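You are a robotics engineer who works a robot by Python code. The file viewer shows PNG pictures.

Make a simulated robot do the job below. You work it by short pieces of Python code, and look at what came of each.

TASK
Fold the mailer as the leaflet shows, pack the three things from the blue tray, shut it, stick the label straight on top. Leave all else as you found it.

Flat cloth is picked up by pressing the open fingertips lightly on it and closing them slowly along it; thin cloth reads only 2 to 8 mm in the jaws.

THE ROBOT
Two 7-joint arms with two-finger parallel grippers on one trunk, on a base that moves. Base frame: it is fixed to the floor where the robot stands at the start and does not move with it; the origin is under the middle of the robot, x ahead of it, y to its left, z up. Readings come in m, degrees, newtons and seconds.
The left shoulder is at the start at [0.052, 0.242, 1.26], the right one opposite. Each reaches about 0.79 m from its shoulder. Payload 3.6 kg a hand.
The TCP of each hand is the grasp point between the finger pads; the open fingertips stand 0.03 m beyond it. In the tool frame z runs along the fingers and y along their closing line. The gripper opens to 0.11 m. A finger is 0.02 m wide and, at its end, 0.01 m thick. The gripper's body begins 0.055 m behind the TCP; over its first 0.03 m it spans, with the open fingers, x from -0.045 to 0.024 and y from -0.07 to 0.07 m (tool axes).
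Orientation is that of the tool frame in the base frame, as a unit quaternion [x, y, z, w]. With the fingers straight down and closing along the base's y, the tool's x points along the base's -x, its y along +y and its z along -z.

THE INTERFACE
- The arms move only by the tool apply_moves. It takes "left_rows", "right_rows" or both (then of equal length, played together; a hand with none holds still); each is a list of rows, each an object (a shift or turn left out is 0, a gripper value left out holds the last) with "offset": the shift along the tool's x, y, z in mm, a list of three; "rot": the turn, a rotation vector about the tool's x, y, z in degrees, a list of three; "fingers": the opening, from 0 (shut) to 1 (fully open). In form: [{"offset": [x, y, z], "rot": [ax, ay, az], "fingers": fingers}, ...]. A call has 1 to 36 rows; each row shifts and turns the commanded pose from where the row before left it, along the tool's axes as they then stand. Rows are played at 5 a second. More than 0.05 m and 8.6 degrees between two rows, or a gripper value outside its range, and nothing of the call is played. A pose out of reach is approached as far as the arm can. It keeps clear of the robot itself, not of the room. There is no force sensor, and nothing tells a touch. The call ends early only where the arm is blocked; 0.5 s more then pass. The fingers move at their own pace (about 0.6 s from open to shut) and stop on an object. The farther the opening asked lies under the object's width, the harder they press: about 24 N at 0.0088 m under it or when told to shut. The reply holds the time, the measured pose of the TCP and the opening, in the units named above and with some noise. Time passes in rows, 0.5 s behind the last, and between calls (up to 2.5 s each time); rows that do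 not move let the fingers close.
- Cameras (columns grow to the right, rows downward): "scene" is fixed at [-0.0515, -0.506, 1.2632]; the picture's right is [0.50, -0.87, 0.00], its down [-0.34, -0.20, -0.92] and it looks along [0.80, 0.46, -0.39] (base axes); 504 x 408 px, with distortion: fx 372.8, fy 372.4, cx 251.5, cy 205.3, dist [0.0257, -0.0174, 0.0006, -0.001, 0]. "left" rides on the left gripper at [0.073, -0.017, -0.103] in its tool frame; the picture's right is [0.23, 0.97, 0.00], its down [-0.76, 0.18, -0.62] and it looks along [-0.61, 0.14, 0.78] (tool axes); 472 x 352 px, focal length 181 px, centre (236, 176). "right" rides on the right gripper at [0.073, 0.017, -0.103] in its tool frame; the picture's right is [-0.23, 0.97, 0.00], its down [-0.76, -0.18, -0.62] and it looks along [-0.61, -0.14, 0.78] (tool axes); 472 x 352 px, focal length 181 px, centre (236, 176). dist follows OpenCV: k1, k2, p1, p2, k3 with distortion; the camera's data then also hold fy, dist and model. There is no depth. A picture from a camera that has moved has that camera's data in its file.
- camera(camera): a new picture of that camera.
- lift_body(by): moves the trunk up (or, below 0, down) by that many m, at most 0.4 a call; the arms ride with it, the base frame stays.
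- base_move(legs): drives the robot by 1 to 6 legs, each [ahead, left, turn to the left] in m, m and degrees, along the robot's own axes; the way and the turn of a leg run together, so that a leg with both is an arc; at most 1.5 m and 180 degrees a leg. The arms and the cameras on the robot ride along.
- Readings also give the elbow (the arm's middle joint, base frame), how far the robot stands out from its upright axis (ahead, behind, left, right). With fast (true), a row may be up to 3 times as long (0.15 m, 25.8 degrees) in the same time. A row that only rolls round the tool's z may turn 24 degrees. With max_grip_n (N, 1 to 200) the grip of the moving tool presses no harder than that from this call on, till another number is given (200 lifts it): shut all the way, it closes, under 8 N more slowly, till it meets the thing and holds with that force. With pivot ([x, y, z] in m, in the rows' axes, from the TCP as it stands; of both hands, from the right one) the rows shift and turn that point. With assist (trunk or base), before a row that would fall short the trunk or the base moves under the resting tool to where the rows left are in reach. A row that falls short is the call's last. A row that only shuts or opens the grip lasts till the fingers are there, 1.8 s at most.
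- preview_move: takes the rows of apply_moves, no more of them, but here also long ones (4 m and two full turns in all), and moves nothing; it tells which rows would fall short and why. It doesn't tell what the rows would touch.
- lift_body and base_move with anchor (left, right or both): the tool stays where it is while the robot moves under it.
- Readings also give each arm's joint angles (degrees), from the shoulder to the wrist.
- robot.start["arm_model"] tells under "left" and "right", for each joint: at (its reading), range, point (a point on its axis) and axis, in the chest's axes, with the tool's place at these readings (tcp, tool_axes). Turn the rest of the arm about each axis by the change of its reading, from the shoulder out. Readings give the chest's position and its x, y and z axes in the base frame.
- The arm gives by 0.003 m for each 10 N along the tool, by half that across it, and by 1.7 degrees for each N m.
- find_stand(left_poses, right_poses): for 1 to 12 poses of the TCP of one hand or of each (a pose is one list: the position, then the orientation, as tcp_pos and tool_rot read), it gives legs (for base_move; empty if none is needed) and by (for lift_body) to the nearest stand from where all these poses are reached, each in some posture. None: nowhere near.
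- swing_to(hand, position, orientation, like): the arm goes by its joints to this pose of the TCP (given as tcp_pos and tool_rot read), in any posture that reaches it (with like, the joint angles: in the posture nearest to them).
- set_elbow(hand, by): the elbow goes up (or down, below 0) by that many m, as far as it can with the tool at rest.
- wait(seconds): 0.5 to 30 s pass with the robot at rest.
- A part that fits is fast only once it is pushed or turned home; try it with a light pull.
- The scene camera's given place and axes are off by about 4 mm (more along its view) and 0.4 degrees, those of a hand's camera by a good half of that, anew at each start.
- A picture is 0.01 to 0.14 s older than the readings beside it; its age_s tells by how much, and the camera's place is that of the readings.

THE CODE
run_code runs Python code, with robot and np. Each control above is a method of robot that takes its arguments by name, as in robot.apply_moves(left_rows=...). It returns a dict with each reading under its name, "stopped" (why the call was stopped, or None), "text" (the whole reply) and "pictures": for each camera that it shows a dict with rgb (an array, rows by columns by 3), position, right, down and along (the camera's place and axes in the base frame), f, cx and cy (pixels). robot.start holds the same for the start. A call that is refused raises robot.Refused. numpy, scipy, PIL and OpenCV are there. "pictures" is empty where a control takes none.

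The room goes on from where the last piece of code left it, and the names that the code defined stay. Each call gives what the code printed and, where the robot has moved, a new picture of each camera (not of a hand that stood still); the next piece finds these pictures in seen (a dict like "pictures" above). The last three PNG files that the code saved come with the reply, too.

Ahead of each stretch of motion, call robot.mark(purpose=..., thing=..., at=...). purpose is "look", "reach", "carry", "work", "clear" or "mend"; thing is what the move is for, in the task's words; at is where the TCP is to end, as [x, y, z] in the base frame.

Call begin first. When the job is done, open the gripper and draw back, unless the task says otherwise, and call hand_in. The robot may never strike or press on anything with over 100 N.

Request:
begin()

```text
The code runs in /workdir/runs/start0.
clock: 0.0
left_tcp_pos: [0.4215, 0.2656, 1.0077]
left_tool_rot: [0.001, 1.0, 0.0, 0.001]
left_width: 0.1099
left_joint angles: [64.5, 54.9, -63.6, 114.3, 115.7, -120.3, 95.5]
left_elbow: [0.2321, 0.4796, 1.171]
right_tcp_pos: [0.4879, -0.0835, 1.0612]
right_tool_rot: [-0.001, 1.0, 0.0, 0.001]
right_width: 0.1101
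right_joint angles: [108.2, 21.0, -109.9, 90.6, -103.9, 89.5, -140.5]
right_elbow: [0.349, -0.3279, 1.3181]
trunk travel left (down, up): [-0.375, 0.388]
robot x, y, heading: [-0.0013, 0.0002, -0.1]
stands out: [0.547, 0.27, 0.556, 0.399]
chest position: [0.033, -0.0004, 1.2622]
chest axes: [[0.996, 0.0, -0.0889], [0.0, 1.0, 0.0], [0.0889, 0.0, 0.996]]
at 0 s; pictures: scene, right, left
```

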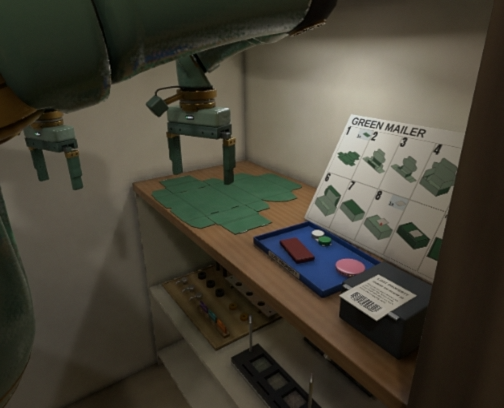

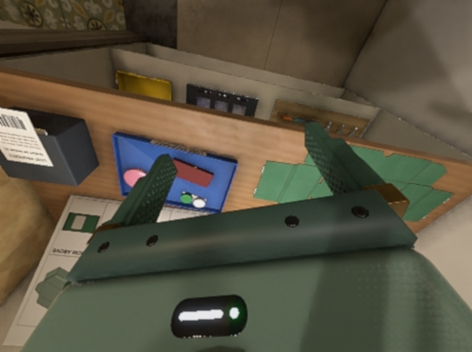

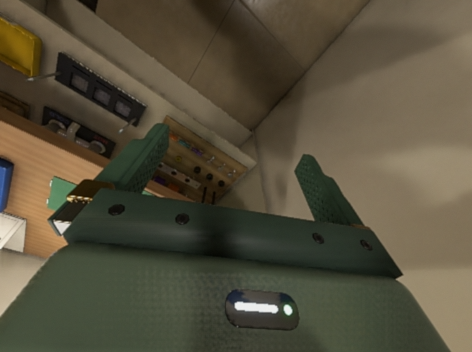

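```python
from PIL import Image
import cv2, os, json
print(robot.start.keys())
print(robot.start['arm_model'])
P=robot.start['pictures']
for k,v in P.items():
    print(k,{a:(b if a!='rgb' else b.shape) for a,b in v.items()})
def save(img,name,s=3,crop=None):
    if crop: img=img[crop[1]:crop[3],crop[0]:crop[2]]
    Image.fromarray(cv2.resize(img,None,fx=s,fy=s,interpolation=cv2.INTER_CUBIC)).save(name)
save(P['scene']['rgb'],'a.png',3)
save(P['scene']['rgb'],'b.png',7,(295,105,470,290))
save(P['right']['rgb'],'c.png',3)
```

```text
dict_keys(['stopped', 'text', 'clock', 'left_tcp_pos', 'left_tool_rot', 'left_width', 'left_joint angles', 'left_elbow', 'right_tcp_pos', 'right_tool_rot', 'right_width', 'right_joint angles', 'right_elbow', 'trunk travel left (down, up)', 'robot x, y, heading', 'stands out', 'chest position', 'chest axes', 'pictures', 'arm_model'])
{'left': {'at': [64.49, 54.94, -63.61, 114.28, 115.73, -120.32, 95.46], 'range': [[-66.0, 170.0], [-23.0, 147.0], [-147.0, 147.0], [2.0, 144.0], [-164.0, 164.0], [-164.0, 164.0], [-172.0, 172.0]], 'point': [[0.0197, 0.1736, 0.0001], [0.0197, 0.2416, 0.0001], [0.0682, 0.3183, -0.023], [0.2063, 0.4821, -0.0745], [0.2823, 0.4234, -0.0635], [0.3929, 0.2656, -0.0283], [0.3978, 0.2656, -0.0831]], 'axis': [[0.0, -1.0, 0.0], [0.4304, 0.0, 0.9026], [-0.5184, -0.8186, 0.2472], [-0.0571, -0.2553, -0.9652], [-0.5645, 0.8056, -0.1797], [-0.9033, 0.0818, 0.4212], [-0.0892, 0.0003, 0.996]], 'slides': [False, False, False, False, False, False, False], 'tcp': [0.4098, 0.2656, -0.2175], 'tool_axes': [[-0.996, -0.0008, -0.0892], [-0.0008, 1.0, -0.0004], [0.0892, -0.0003, -0.996]]}, 'right': {'at': [108.17, 20.96, -109.85, 90.61, -103.89, 89.51, -140.52], 'range': [[-66.0, 170.0], [-23.0, 147.0], [-147.0, 147.0], [2.0, 144.0], [-164.0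, 164.0], [-164.0, 164.0], [-172.0, 172.0]], 'point': [[0.0197, -0.1737, 0.0001], [0.0197, -0.2418, 0.0001], [0.1027, -0.2753, 0.0274], [0.3089, -0.3278, 0.0847], [0.3732, -0.2566, 0.0728], [0.4547, -0.0839, 0.0296], [0.4596, -0.0839, -0.0252]], 'axis': [[0.0, -1.0, 0.0], [0.3121, 0.0, -0.9501], [0.8872, -0.3577, 0.2914], [-0.1781, 0.3171, 0.9315], [0.4162, 0.8821, -0.2207], [-0.5043, 0.6681, -0.5471], [0.0885, -0.0001, -0.9961]], 'slides': [False, False, False, False, False, False, False], 'tcp': [0.4716, -0.0839, -0.1597], 'tool_axes': [[-0.9961, -0.0003, -0.0885], [-0.0002, 1.0, -0.0002], [0.0885, -0.0001, -0.9961]]}}
scene {'position': array([-0.0515, -0.506 ,  1.2632]), 'right': array([ 0.4984, -0.867 ,  0.    ]), 'down': array([-0.3397, -0.1953, -0.9201]), 'along': array([ 0.7977,  0.4585, -0.3918]), 'f': 372.8, 'cx': 251.5, 'cy': 205.3, 'fy': 372.4, 'dist': array([ 0.0257, -0.0174,  0.0006, -0.001 ,  0.    ]), 'model': 'radial', 'age_s': 0.126, 'rgb': (408, 504, 3)}
right {'position': array([ 0.4158, -0.0679,  1.1612]), 'right': array([ 2.276e-01,  9.738e-01, -5.000e-04]), 'down': array([ 0.7618, -0.1776,  0.623 ]), 'along': array([ 0.6065, -0.1421, -0.7823]), 'f': 181.0, 'cx': 236.0, 'cy': 176.0, 'age_s': 0.045, 'rgb': (352, 472, 3)}
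left {'position': array([0.3478, 0.2473, 1.1117]), 'right': array([-0.2274,  0.9738,  0.0011]), 'down': array([0.762 , 0.1773, 0.6228]), 'along': array([ 0.6062,  0.1424, -0.7824]), 'f': 181.0, 'cx': 236.0, 'cy': 176.0, 'age_s': 0.013, 'rgb': (352, 472, 3)}
at 0 s; pictures: a.png, b.png, c.png
```

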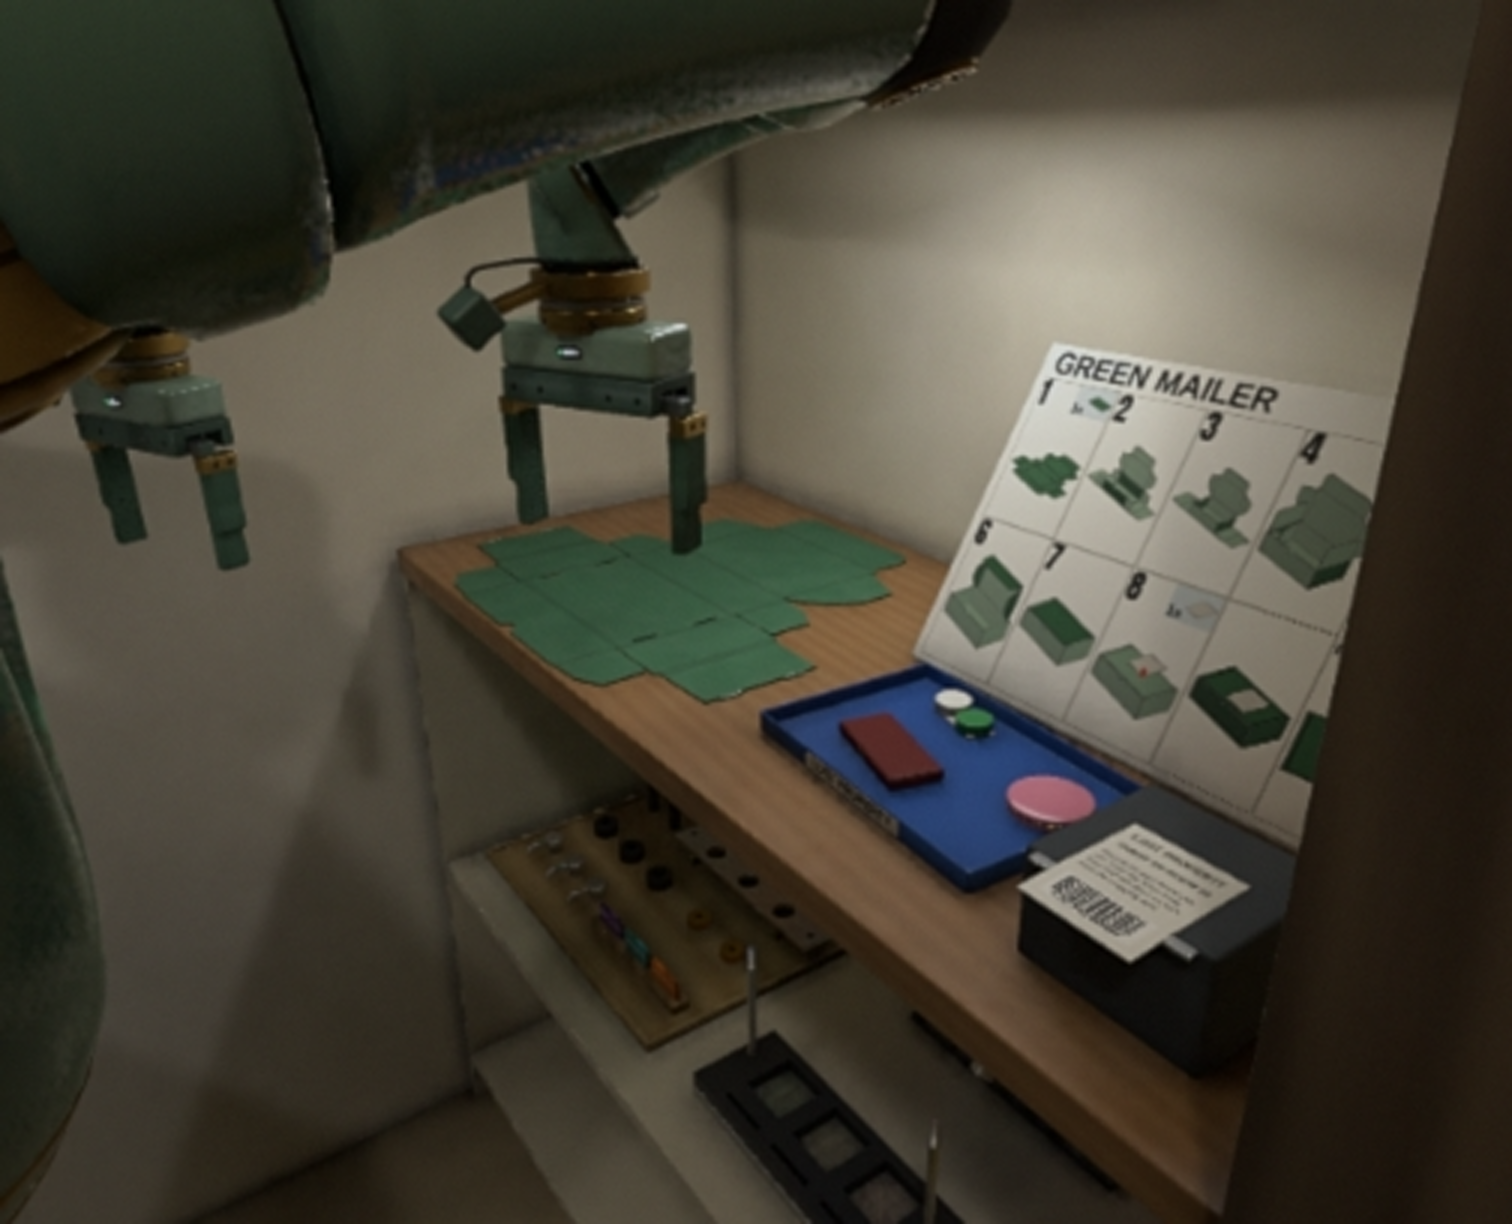

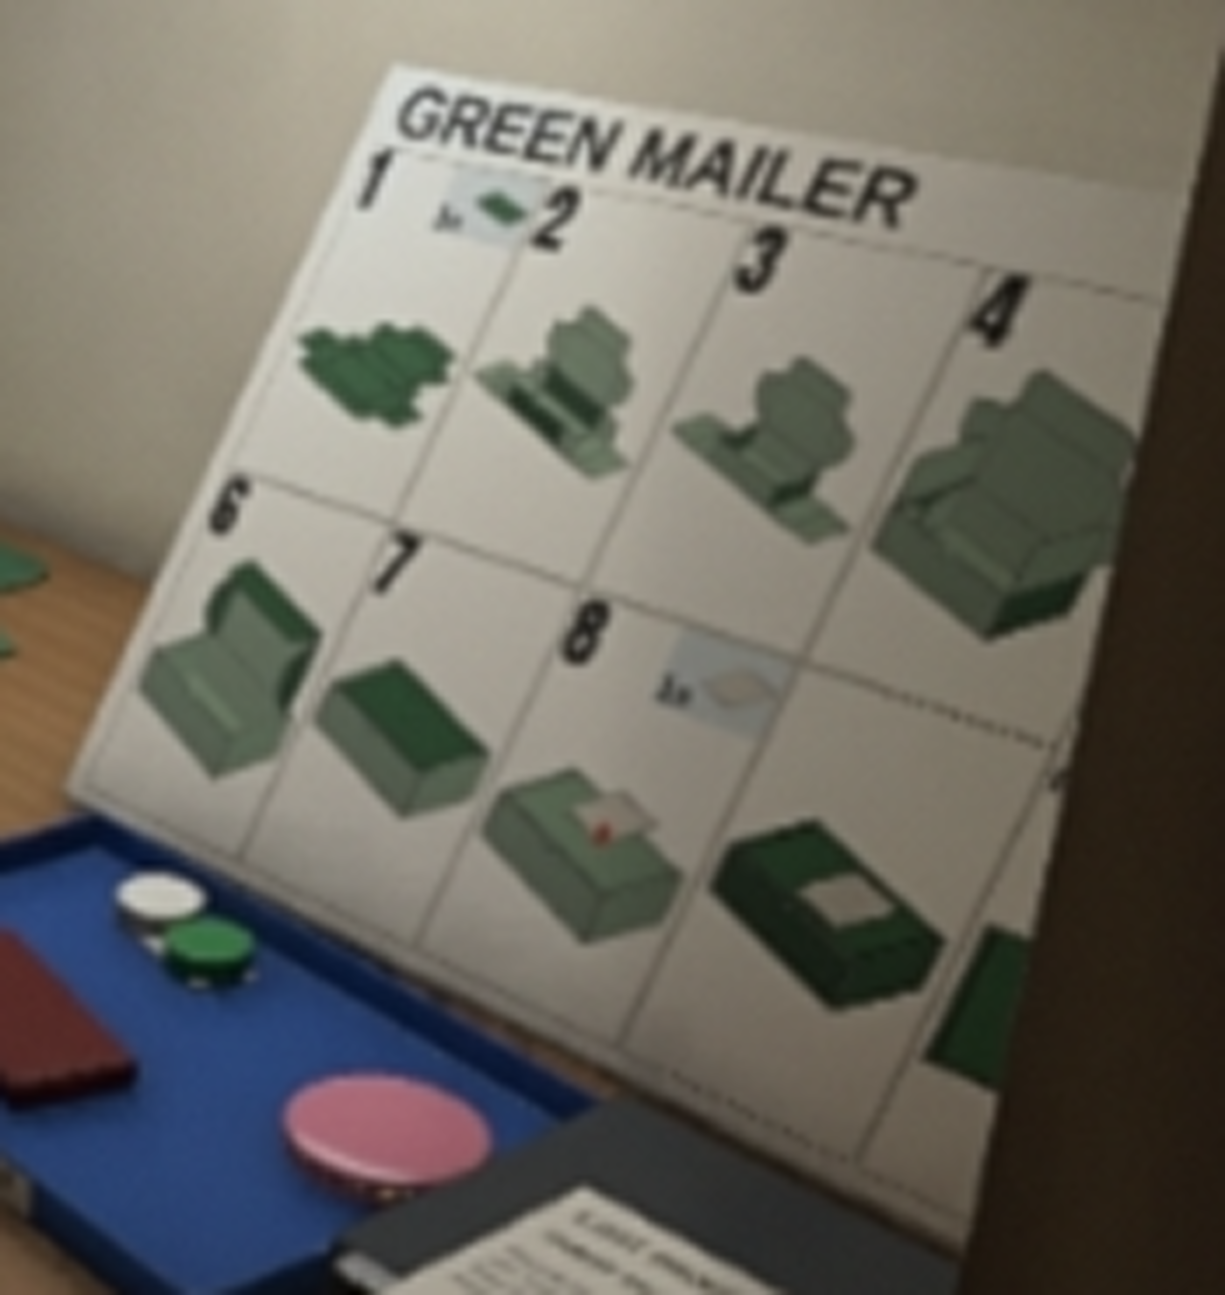

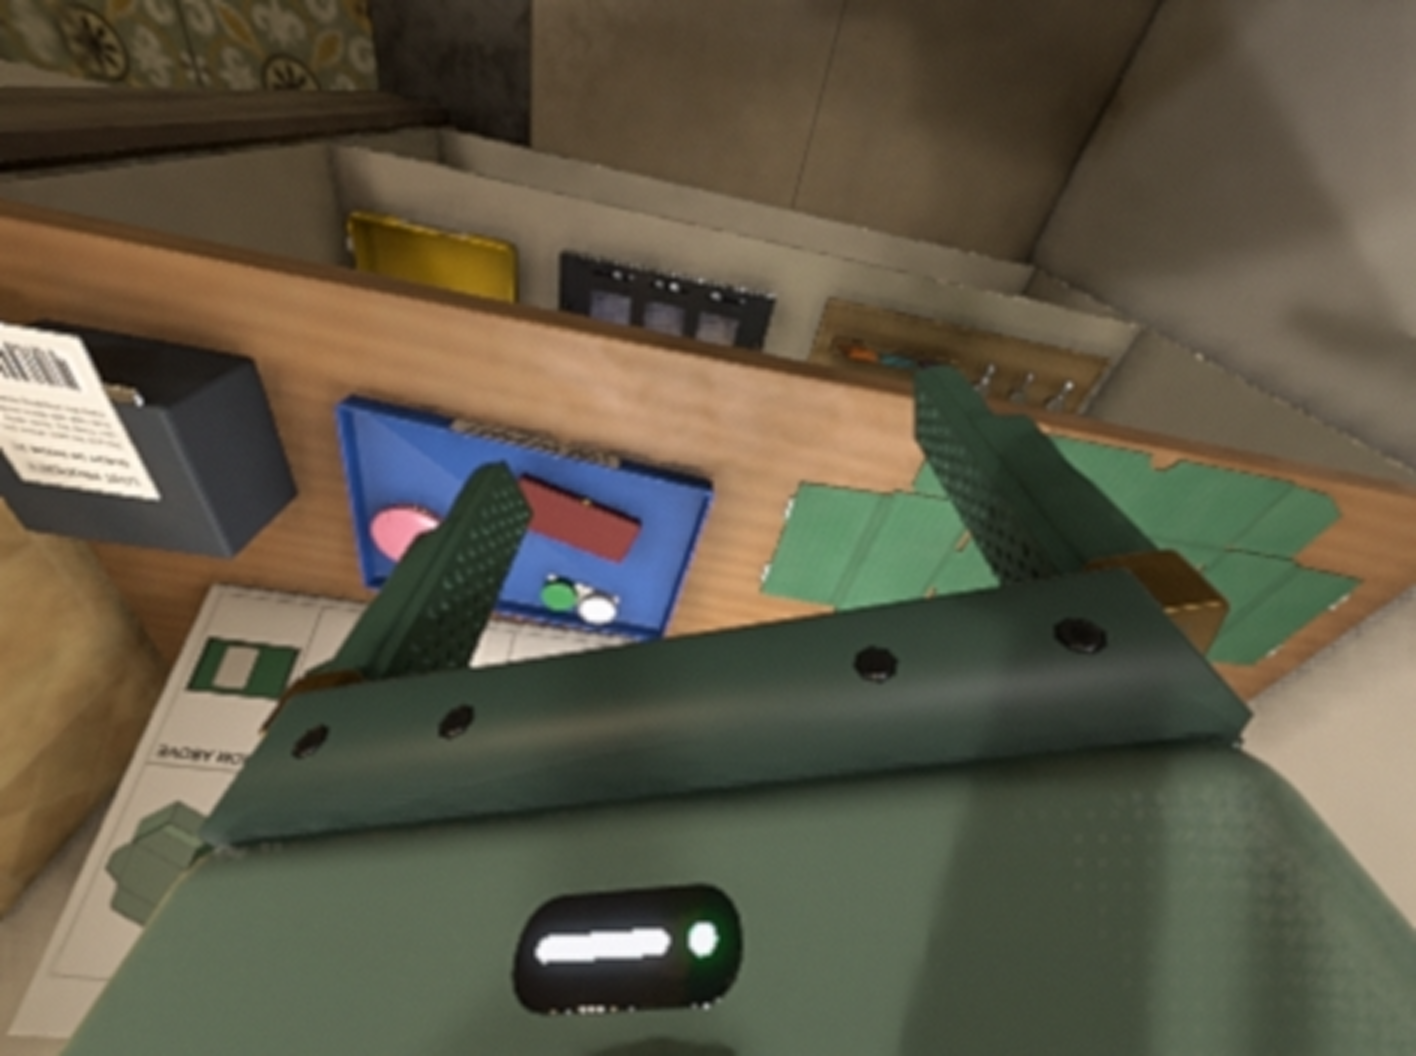

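```python
from scipy.spatial.transform import Rotation as Rot
def grab(cam,n=6):
    ims=[];p=None
    for i in range(n):
        r=robot.camera(camera=cam); p=r['pictures'][cam]; ims.append(p['rgb'].astype(np.float32))
    p=dict(p); p['rgb']=np.clip(np.mean(ims,0),0,255).astype(np.uint8); p['f32']=np.mean(ims,0)
    return p
def proj(p,X):
    X=np.atleast_2d(np.array(X,float))-p['position']
    x=X@p['right'];y=X@p['down'];z=X@p['along']
    x=x/z;y=y/z
    if 'dist' in p:
        k1,k2,p1,p2,k3=p['dist'];r2=x*x+y*y
        c=1+k1*r2+k2*r2*r2+k3*r2**3
        x,y=x*c+2*p1*x*y+p2*(r2+2*x*x), y*c+p1*(r2+2*y*y)+2*p2*x*y
    return np.stack([p['f']*x+p['cx'],p.get('fy',p['f'])*y+p['cy']],-1)
def ray(p,uv):
    x=(uv[0]-p['cx'])/p['f'];y=(uv[1]-p['cy'])/p.get('fy',p['f'])
    if 'dist' in p:
        K=np.array([[p['f'],0,p['cx']],[0,p['fy'],p['cy']],[0,0,1]])
        x,y=cv2.undistortPoints(np.array([[uv]],float),K,np.array(p['dist']))[0,0]
    d=x*p['right']+y*p['down']+p['along'];return d/np.linalg.norm(d)
def onz(p,uv,z):
    d=ray(p,uv);return p['position']+d*(z-p['position'][2])/d[2]
def tri(obs):
    A=np.zeros((3,3));b=np.zeros(3)
    for p,uv in obs:
        d=ray(p,uv);M=np.eye(3)-np.outer(d,d);A+=M;b+=M@p['position']
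    X=np.linalg.solve(A,b)
    return X,[np.round(proj(p,X)[0]-uv,1) for p,uv in obs]
S0=grab('scene',12);R0=grab('right',8);L0=grab('left',8)
np.set_printoptions(precision=4,suppress=True,linewidth=150)
def zoom(p,name,crop=None,s=4,gamma=1.0,grid=True,pts=None,lines=None):
    img=p['f32'] if 'f32' in p else p['rgb'].astype(np.float32)
    if crop is None: crop=(0,0,img.shape[1],img.shape[0])
    im=img[crop[1]:crop[3],crop[0]:crop[2]]
    im=cv2.resize(im,None,fx=s,fy=s,interpolation=cv2.INTER_CUBIC)
    im=(np.clip(im/255,0,1)**gamma*255).astype(np.uint8).copy()
    T=lambda uv:(int(round((uv[0]-crop[0]+0.5)*s-0.5)),int(round((uv[1]-crop[1]+0.5)*s-0.5)))
    if grid:
        st=10 if s>=5 else 20
        for u in range((crop[0]//st+1)*st,crop[2],st):
            x=T((u,0))[0];cv2.line(im,(x,0),(x,8),(255,255,0),1);cv2.putText(im,str(u),(x-12,20),0,0.38,(255,255,0),1)
        for v in range((crop[1]//st+1)*st,crop[3],st):
            y=T((0,v))[1];cv2.line(im,(0,y),(8,y),(255,255,0),1);cv2.putText(im,str(v),(10,y+4),0,0.38,(255,255,0),1)
    if lines is not None:
        for L in lines:
            L=np.array(L,float);Q=np.concatenate([np.linspace(L[i],L[i+1],8) for i in range(len(L)-1)])
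            if np.any((Q-p['position'])@p['along']<0.01): continue
            uv=proj(p,Q)
            for i in range(len(uv)-1): cv2.line(im,T(uv[i]),T(uv[i+1]),(255,0,255),1,cv2.LINE_AA)
    if pts is not None:
        for uv in proj(p,pts): cv2.circle(im,T(uv),3,(255,0,0),1)
    Image.fromarray(im).save(name)
zoom(S0,'a.png',(125,150,320,245),8,0.7)
zoom(R0,'b.png',(230,110,472,240),6,0.8)
zoom(L0,'c.png',(0,90,240,280),6,0.8)
```

```text
at 0 s; pictures: a.png, b.png, c.png
```

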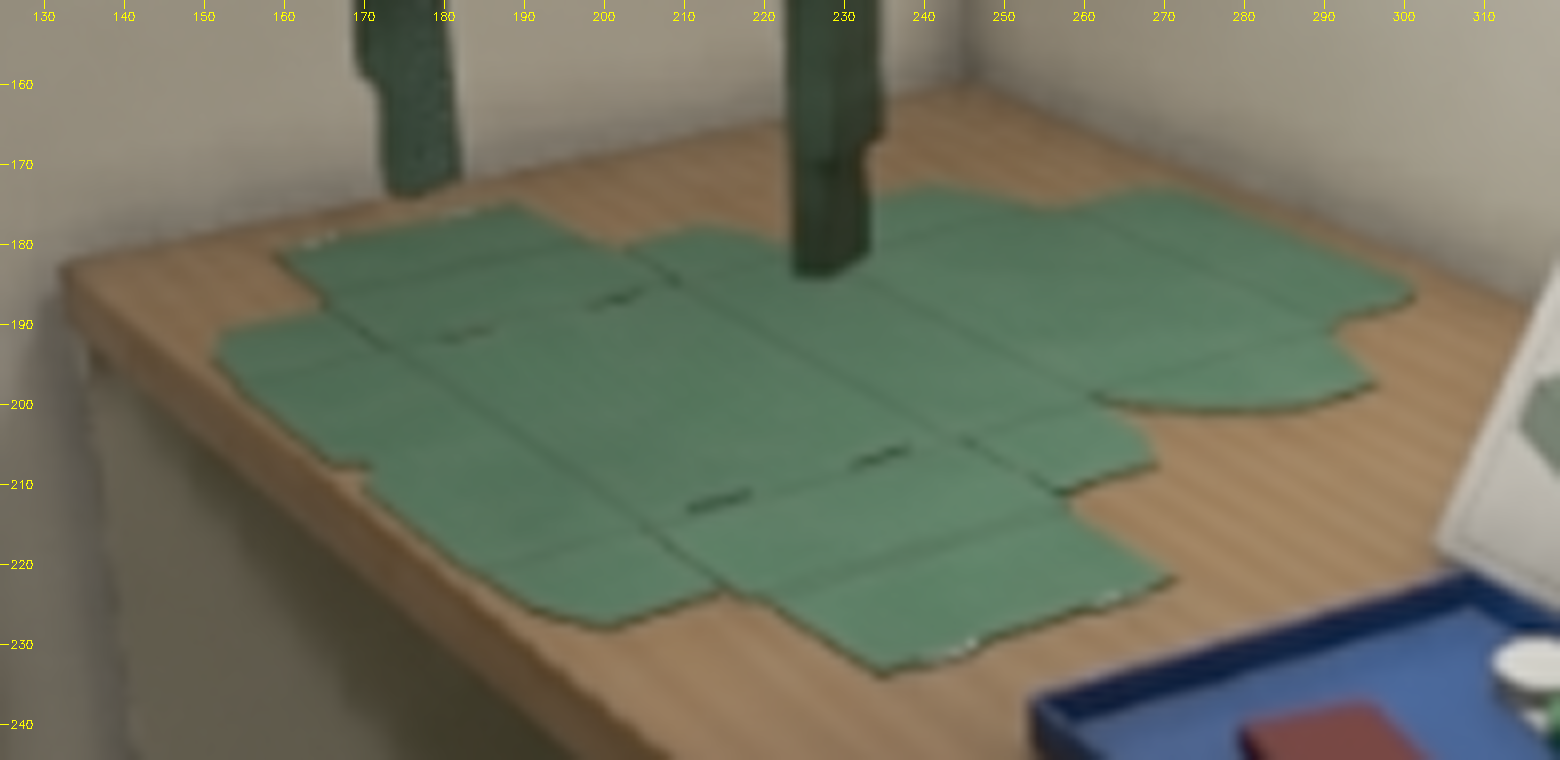

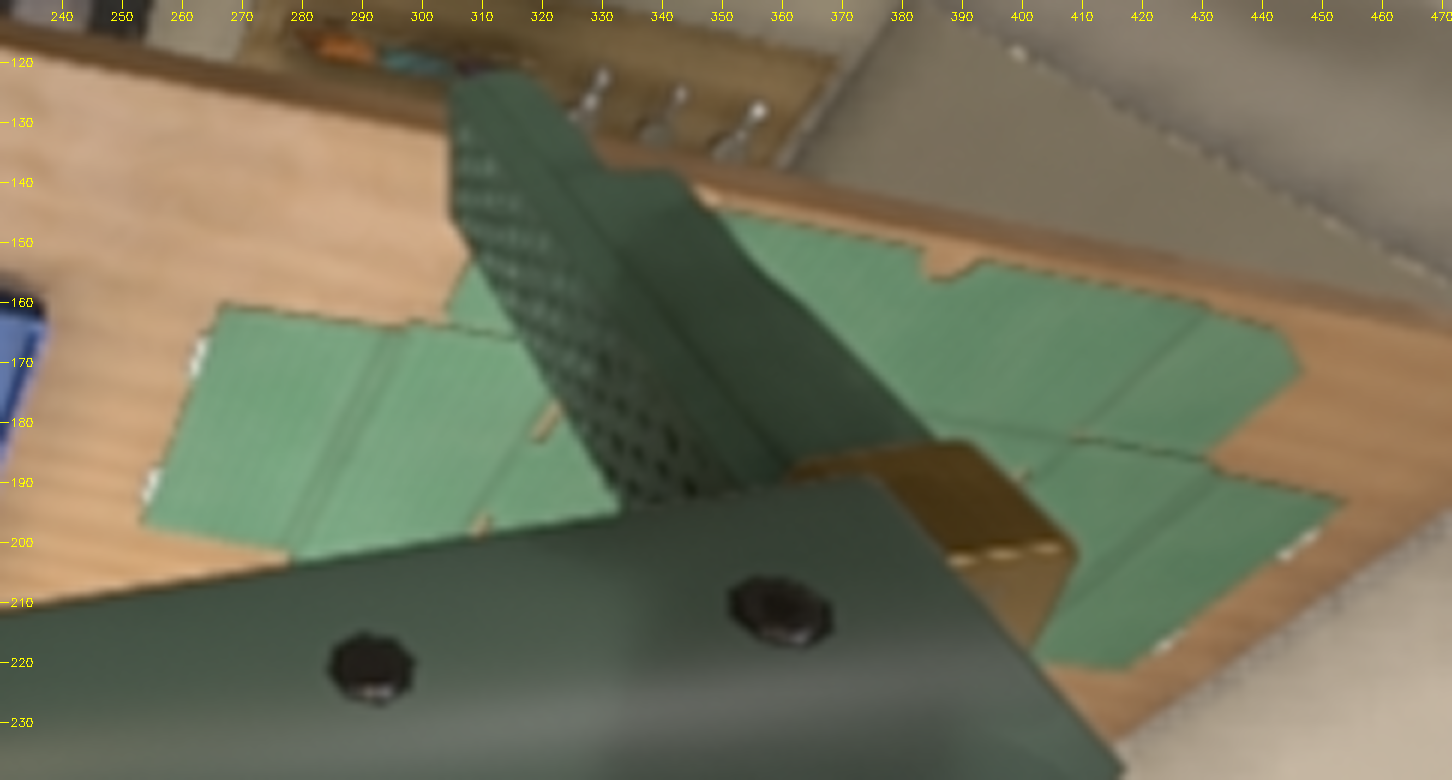

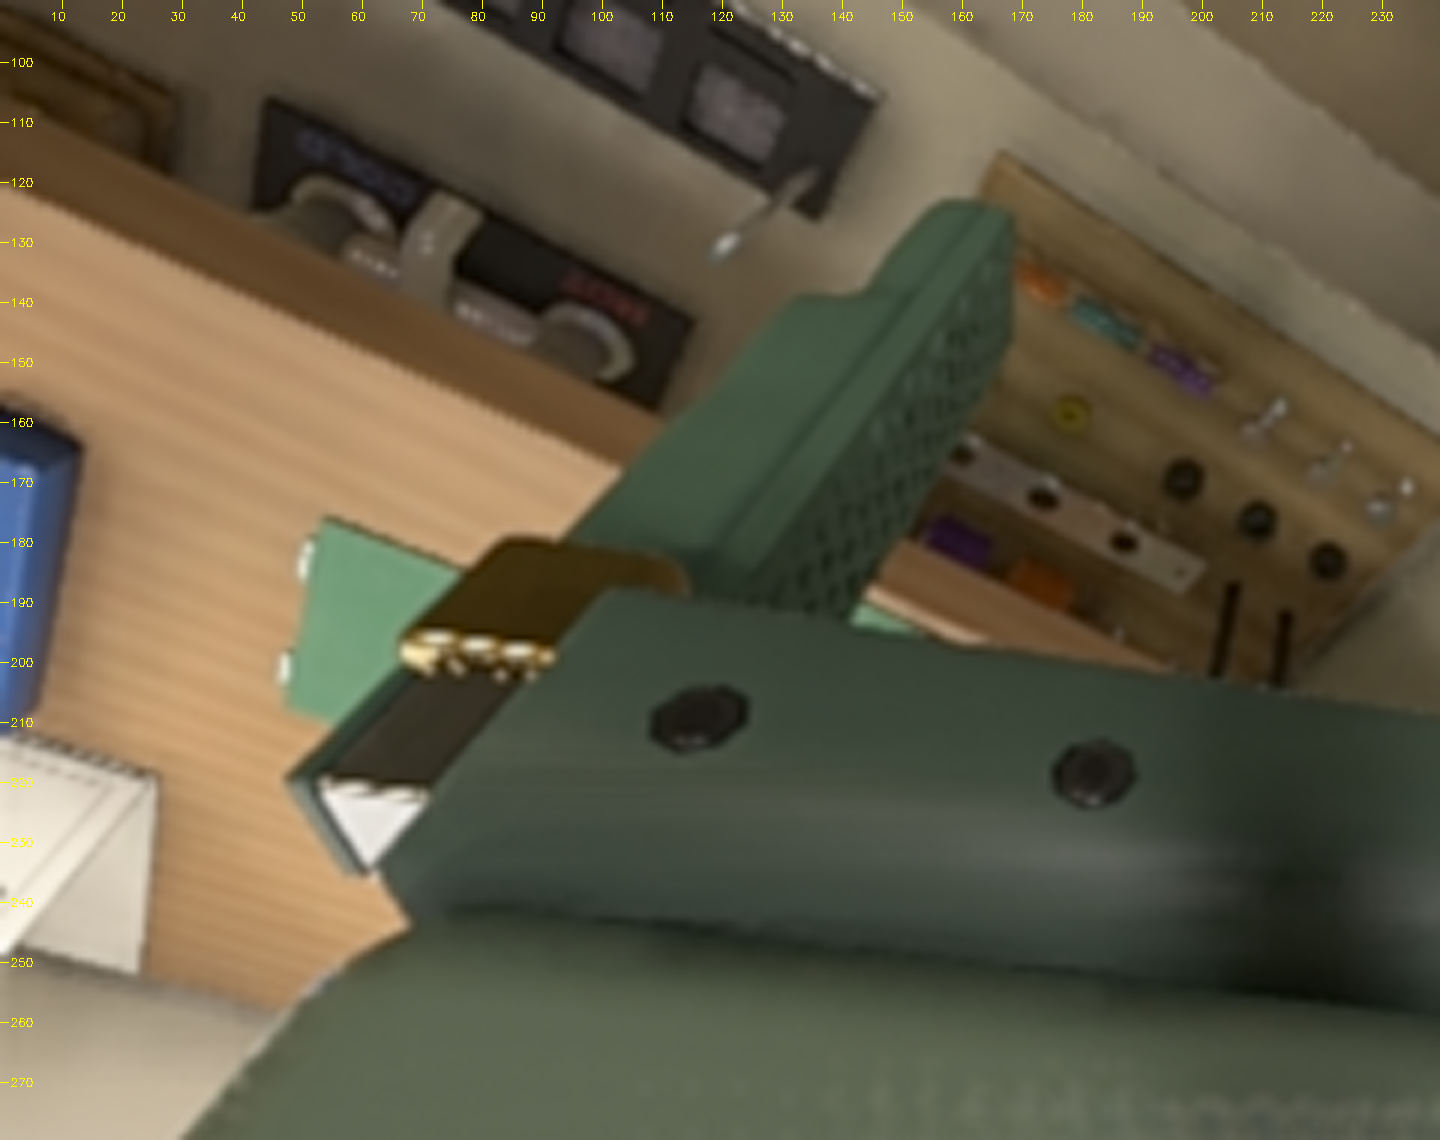

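```python
print(tri([(S0,(234.5,233.8)),(R0,(266.3,160)),(L0,(54,176))]))
print(tri([(R0,(266.3,160)),(L0,(54,176))]))
print(tri([(S0,(271.5,221.5)),(R0,(253,197)),(L0,(47,207.5))]))
print(tri([(S0,(158.5,181.5)),(R0,(454,193))]))
print(tri([(S0,(189,175)),(R0,(417.5,221.5))]))
print(tri([(S0,(167,207.5)),(R0,(386,156))]))
def topview(p,name,z,xr,yr,res=0.0005,gamma=0.75,st=0.05):
    xs=np.arange(xr[1],xr[0],-res);ys=np.arange(yr[1],yr[0],-res)
    Y,X=np.meshgrid(ys,xs)
    uv=proj(p,np.stack([X.ravel(),Y.ravel(),np.full(X.size,z)],1)).astype(np.float32)
    img=p['f32'] if 'f32' in p else p['rgb'].astype(np.float32)
    im=cv2.remap(img,uv[:,0].reshape(X.shape),uv[:,1].reshape(X.shape),cv2.INTER_CUBIC)
    im=(np.clip(im/255,0,1)**gamma*255).astype(np.uint8).copy()
    for x in np.arange(np.ceil(xr[0]/st)*st,xr[1],st):
        r=int(round((xr[1]-x)/res));cv2.putText(im,'%.2f'%x,(2,r-2),0,0.45,(255,255,0),1)
        for y in np.arange(np.ceil(yr[0]/st)*st,yr[1],st):
            c=int(round((yr[1]-y)/res));cv2.drawMarker(im,(c,r),(255,255,0),cv2.MARKER_CROSS,7,1)
    for y in np.arange(np.ceil(yr[0]/st)*st,yr[1],st):
        c=int(round((yr[1]-y)/res));cv2.putText(im,'%.2f'%y,(c-15,14),0,0.45,(255,255,0),1)
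    Image.fromarray(im).save(name);return im
```

```text
(array([ 0.647 , -0.0537,  0.8302]), [array([-0.6,  0.6]), array([0. , 1.1]), array([-0.4, -0.4])])
(array([ 0.6458, -0.053 ,  0.8301]), [array([0.3, 0.6]), array([-0.1, -0.8])])
(array([ 0.7527, -0.1028,  0.8314]), [array([-0.8,  0.8]), array([-0.4,  1.2]), array([ 0. , -0.1])])
(array([0.8533, 0.3928, 0.8294]), [array([-1.1, -0.2]), array([-2. ,  0.6])])
(array([0.979 , 0.3601, 0.8205]), [array([-1.1,  0.4]), array([-1.2,  1. ])])
(array([0.6861, 0.196 , 0.8353]), [array([ 1. , -0.1]), array([ 1.3, -0.9])])
at 0 s; pictures: none, as the robot has not moved
```

```python
topview(S0,'a.png',0.831,(0.4,1.25),(-0.6,0.6),0.0008)
topview(R0,'b.png',0.831,(0.3,1.15),(-0.65,0.55),0.0008)
zoom(S0,'c.png',None,3,0.5)
```

```text
at 0 s; pictures: a.png, b.png, c.png
```

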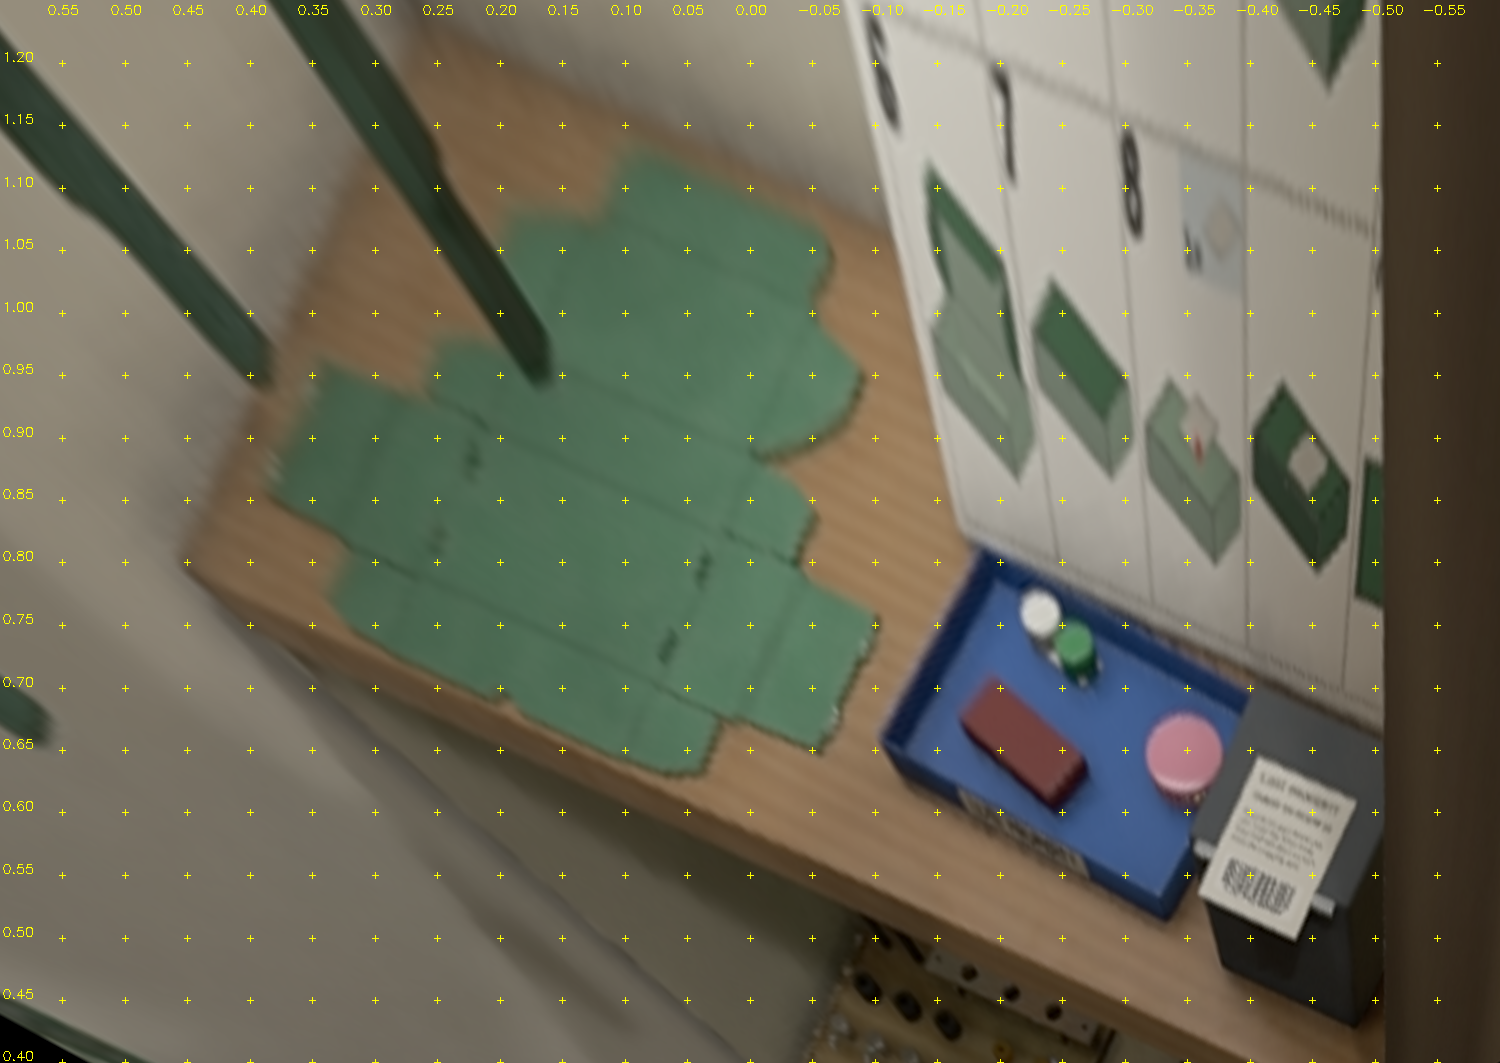

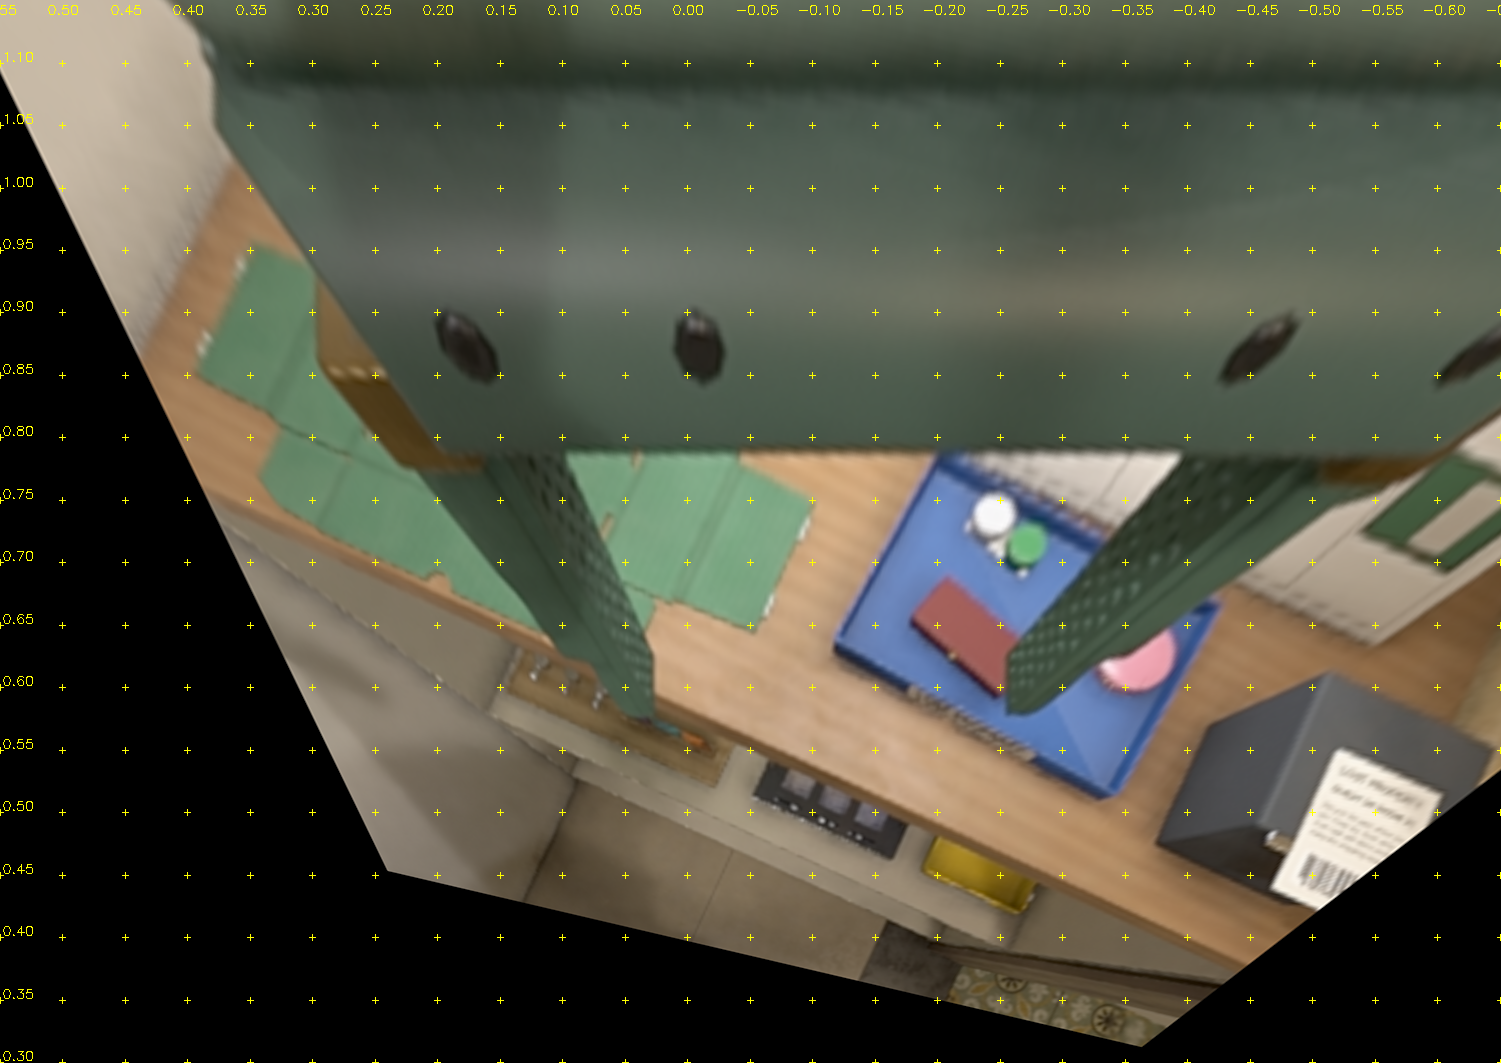

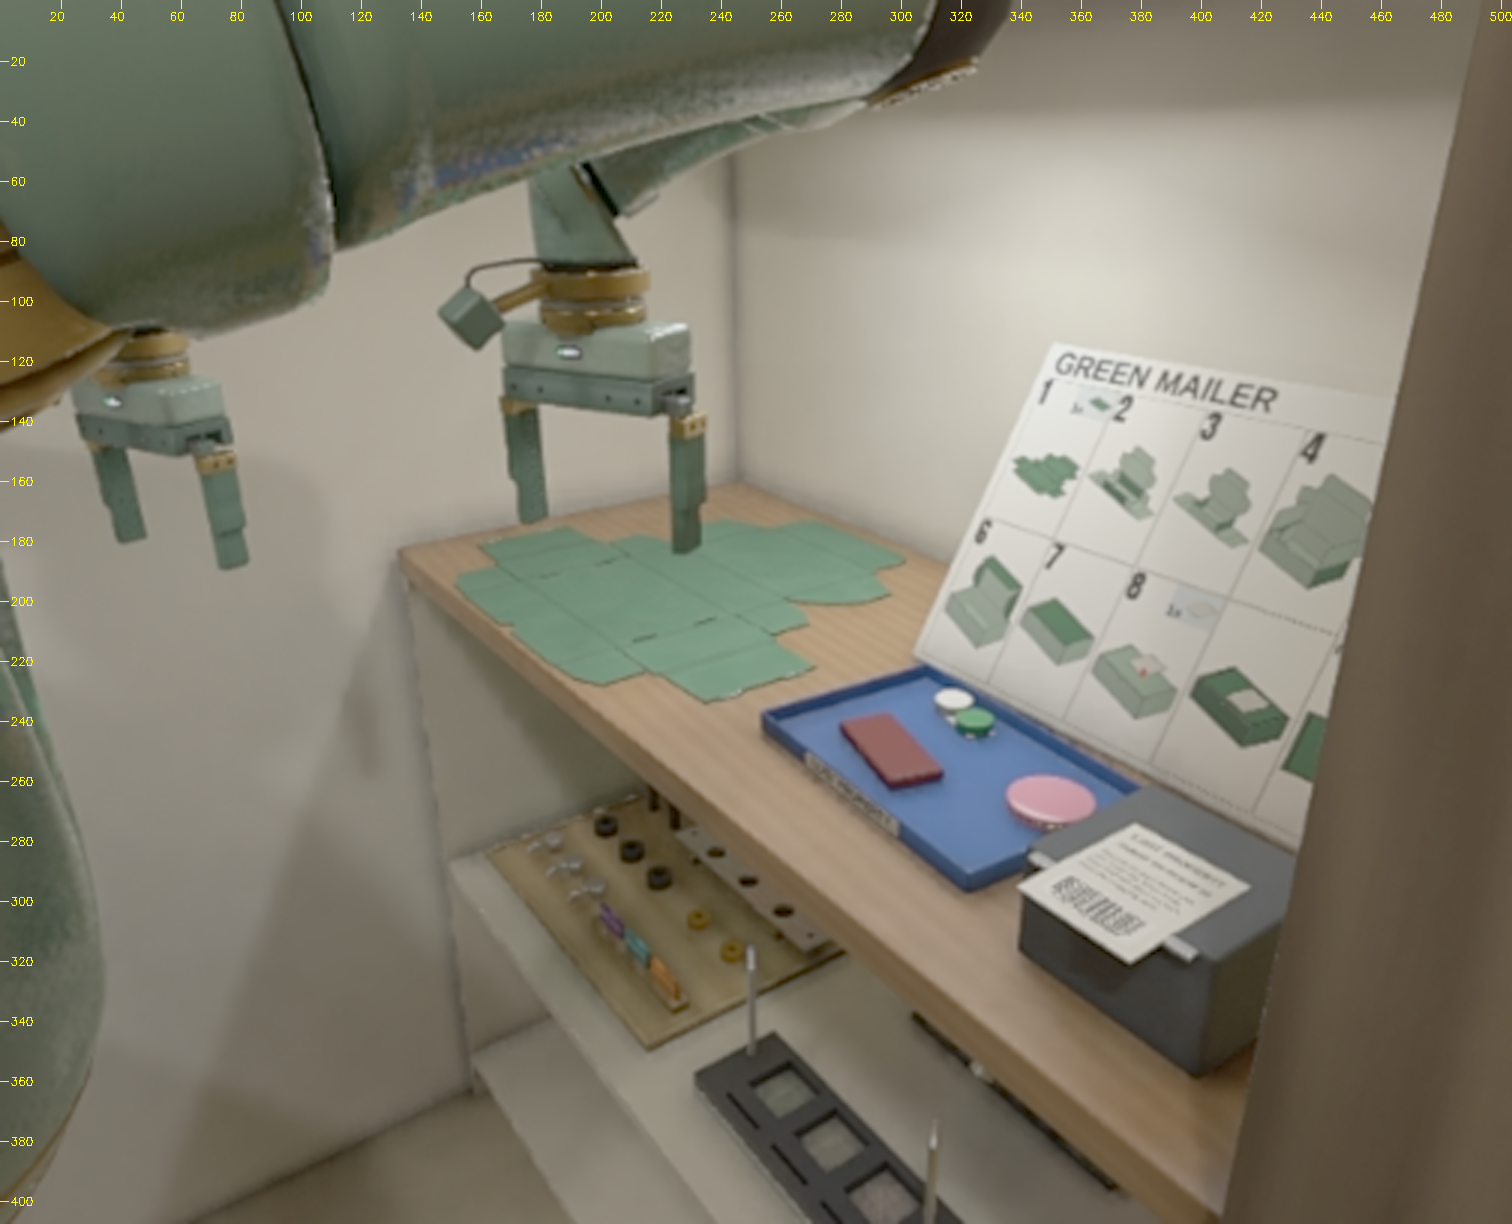

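```python
ZT=0.83
a=onz(S0,(132.5,182.5),ZT); b=onz(S0,(409,402),ZT); c=onz(S0,(245.5,160),ZT); print(a,b,c)
print(np.degrees(np.arctan2((a-b)[0],(a-b)[1])), np.degrees(np.arctan2((c-a)[1],(c-a)[0])))
TH=np.radians(-25.0)
def Rz(t): return np.array([[np.cos(t),-np.sin(t),0],[np.sin(t),np.cos(t),0],[0,0,1]])
RT=Rz(TH)
def W(x): return np.array(x,float)@RT.T
def Tb(x): return np.array(x,float)@RT
def topv(p,name,z,xr,yr,res=0.0005,gamma=0.75,st=0.05,contrast=None,lines=None):
    xs=np.arange(xr[1],xr[0],-res);ys=np.arange(yr[1],yr[0],-res)
    Y,X=np.meshgrid(ys,xs)
    Q=W(np.stack([X.ravel(),Y.ravel(),np.full(X.size,z)],1))
    uv=proj(p,Q).astype(np.float32)
    uv[(Q-p['position'])@p['along']<0.01]=-100
    img=p['f32'] if 'f32' in p else p['rgb'].astype(np.float32)
    if contrast: img=img+contrast*(img-cv2.GaussianBlur(img,(0,0),2))
    im=cv2.remap(img,uv[:,0].reshape(X.shape),uv[:,1].reshape(X.shape),cv2.INTER_CUBIC)
    im=(np.clip(im/255,0,1)**gamma*255).astype(np.uint8).copy()
    for x in np.arange(np.ceil(xr[0]/st)*st,xr[1],st):
        r=int(round((xr[1]-x)/res));cv2.putText(im,'%.2f'%x,(2,r-2),0,0.45,(255,255,0),1)
        for y in np.arange(np.ceil(yr[0]/st)*st,yr[1],st):
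            c=int(round((yr[1]-y)/res));cv2.drawMarker(im,(c,r),(255,255,0),cv2.MARKER_CROSS,7,1)
    for y in np.arange(np.ceil(yr[0]/st)*st,yr[1],st):
        c=int(round((yr[1]-y)/res));cv2.putText(im,'%.2f'%y,(c-15,14),0,0.45,(255,255,0),1)
    if lines is not None:
        for L in lines:
            q=np.array([[(yr[1]-a[1])/res,(xr[1]-a[0])/res] for a in L]).round().astype(np.int32)
            cv2.polylines(im,[q],False,(255,0,255),1,cv2.LINE_AA)
    if name: Image.fromarray(im).save(name)
    return im
topv(S0,'a.png',0.831,(0.48,1.04),(0.13,0.8),0.0005,contrast=2)
topv(R0,'b.png',0.831,(0.48,0.8),(0.13,0.8),0.0005,contrast=2)
r=robot.preview_move(right_rows=[{'offset':[-300,200,170]}]);print(r)
for x in (0.7,0.8,0.9,1.0):
    print(robot.find_stand(left_poses=[[x,0.2,0.87,0,1,0,0]],right_poses=[[x,-0.2,0.87,0,1,0,0]])['text'])
```

```text
[0.8004 0.4573 0.83  ] [ 0.3595 -0.5098  0.83  ] [1.2346 0.262  0.83  ]
24.50819469003845 -24.22105739095902
{'stopped': None, 'text': 'right hand would fall short: row 1 (row 1: joint 7 at its end (1 is at the shoulder); short by 0.251 m and 0.0 degrees; no clear posture reaches the last pose from here; it does with the base 0.141 m ahead and 0.141 to the left and the trunk moved by -0.3; with assist the robot looks for a place from which the rows are in reach)', 'right hand would fall short': 'row 1 (row 1: joint 7 at its end (1 is at the shoulder); short by 0.251 m and 0.0 degrees; no clear posture reaches the last pose from here; it does with the base 0.141 m ahead and 0.141 to the left and the trunk moved by -0.3; with assist the robot looks for a place from which the rows are in reach)', 'pictures': {}}
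legs: [[0.15, 0.0, 0.0]]
by: -0.1
legs: [[0.225, 0.0, 0.0]]
by: -0.2
legs: [[0.3, 0.075, 0.0]]
by: -0.3
legs: [[0.375, 0.225, 0.0]]
by: -0.3
at 0 s; pictures: scene, a.png, b.png
```

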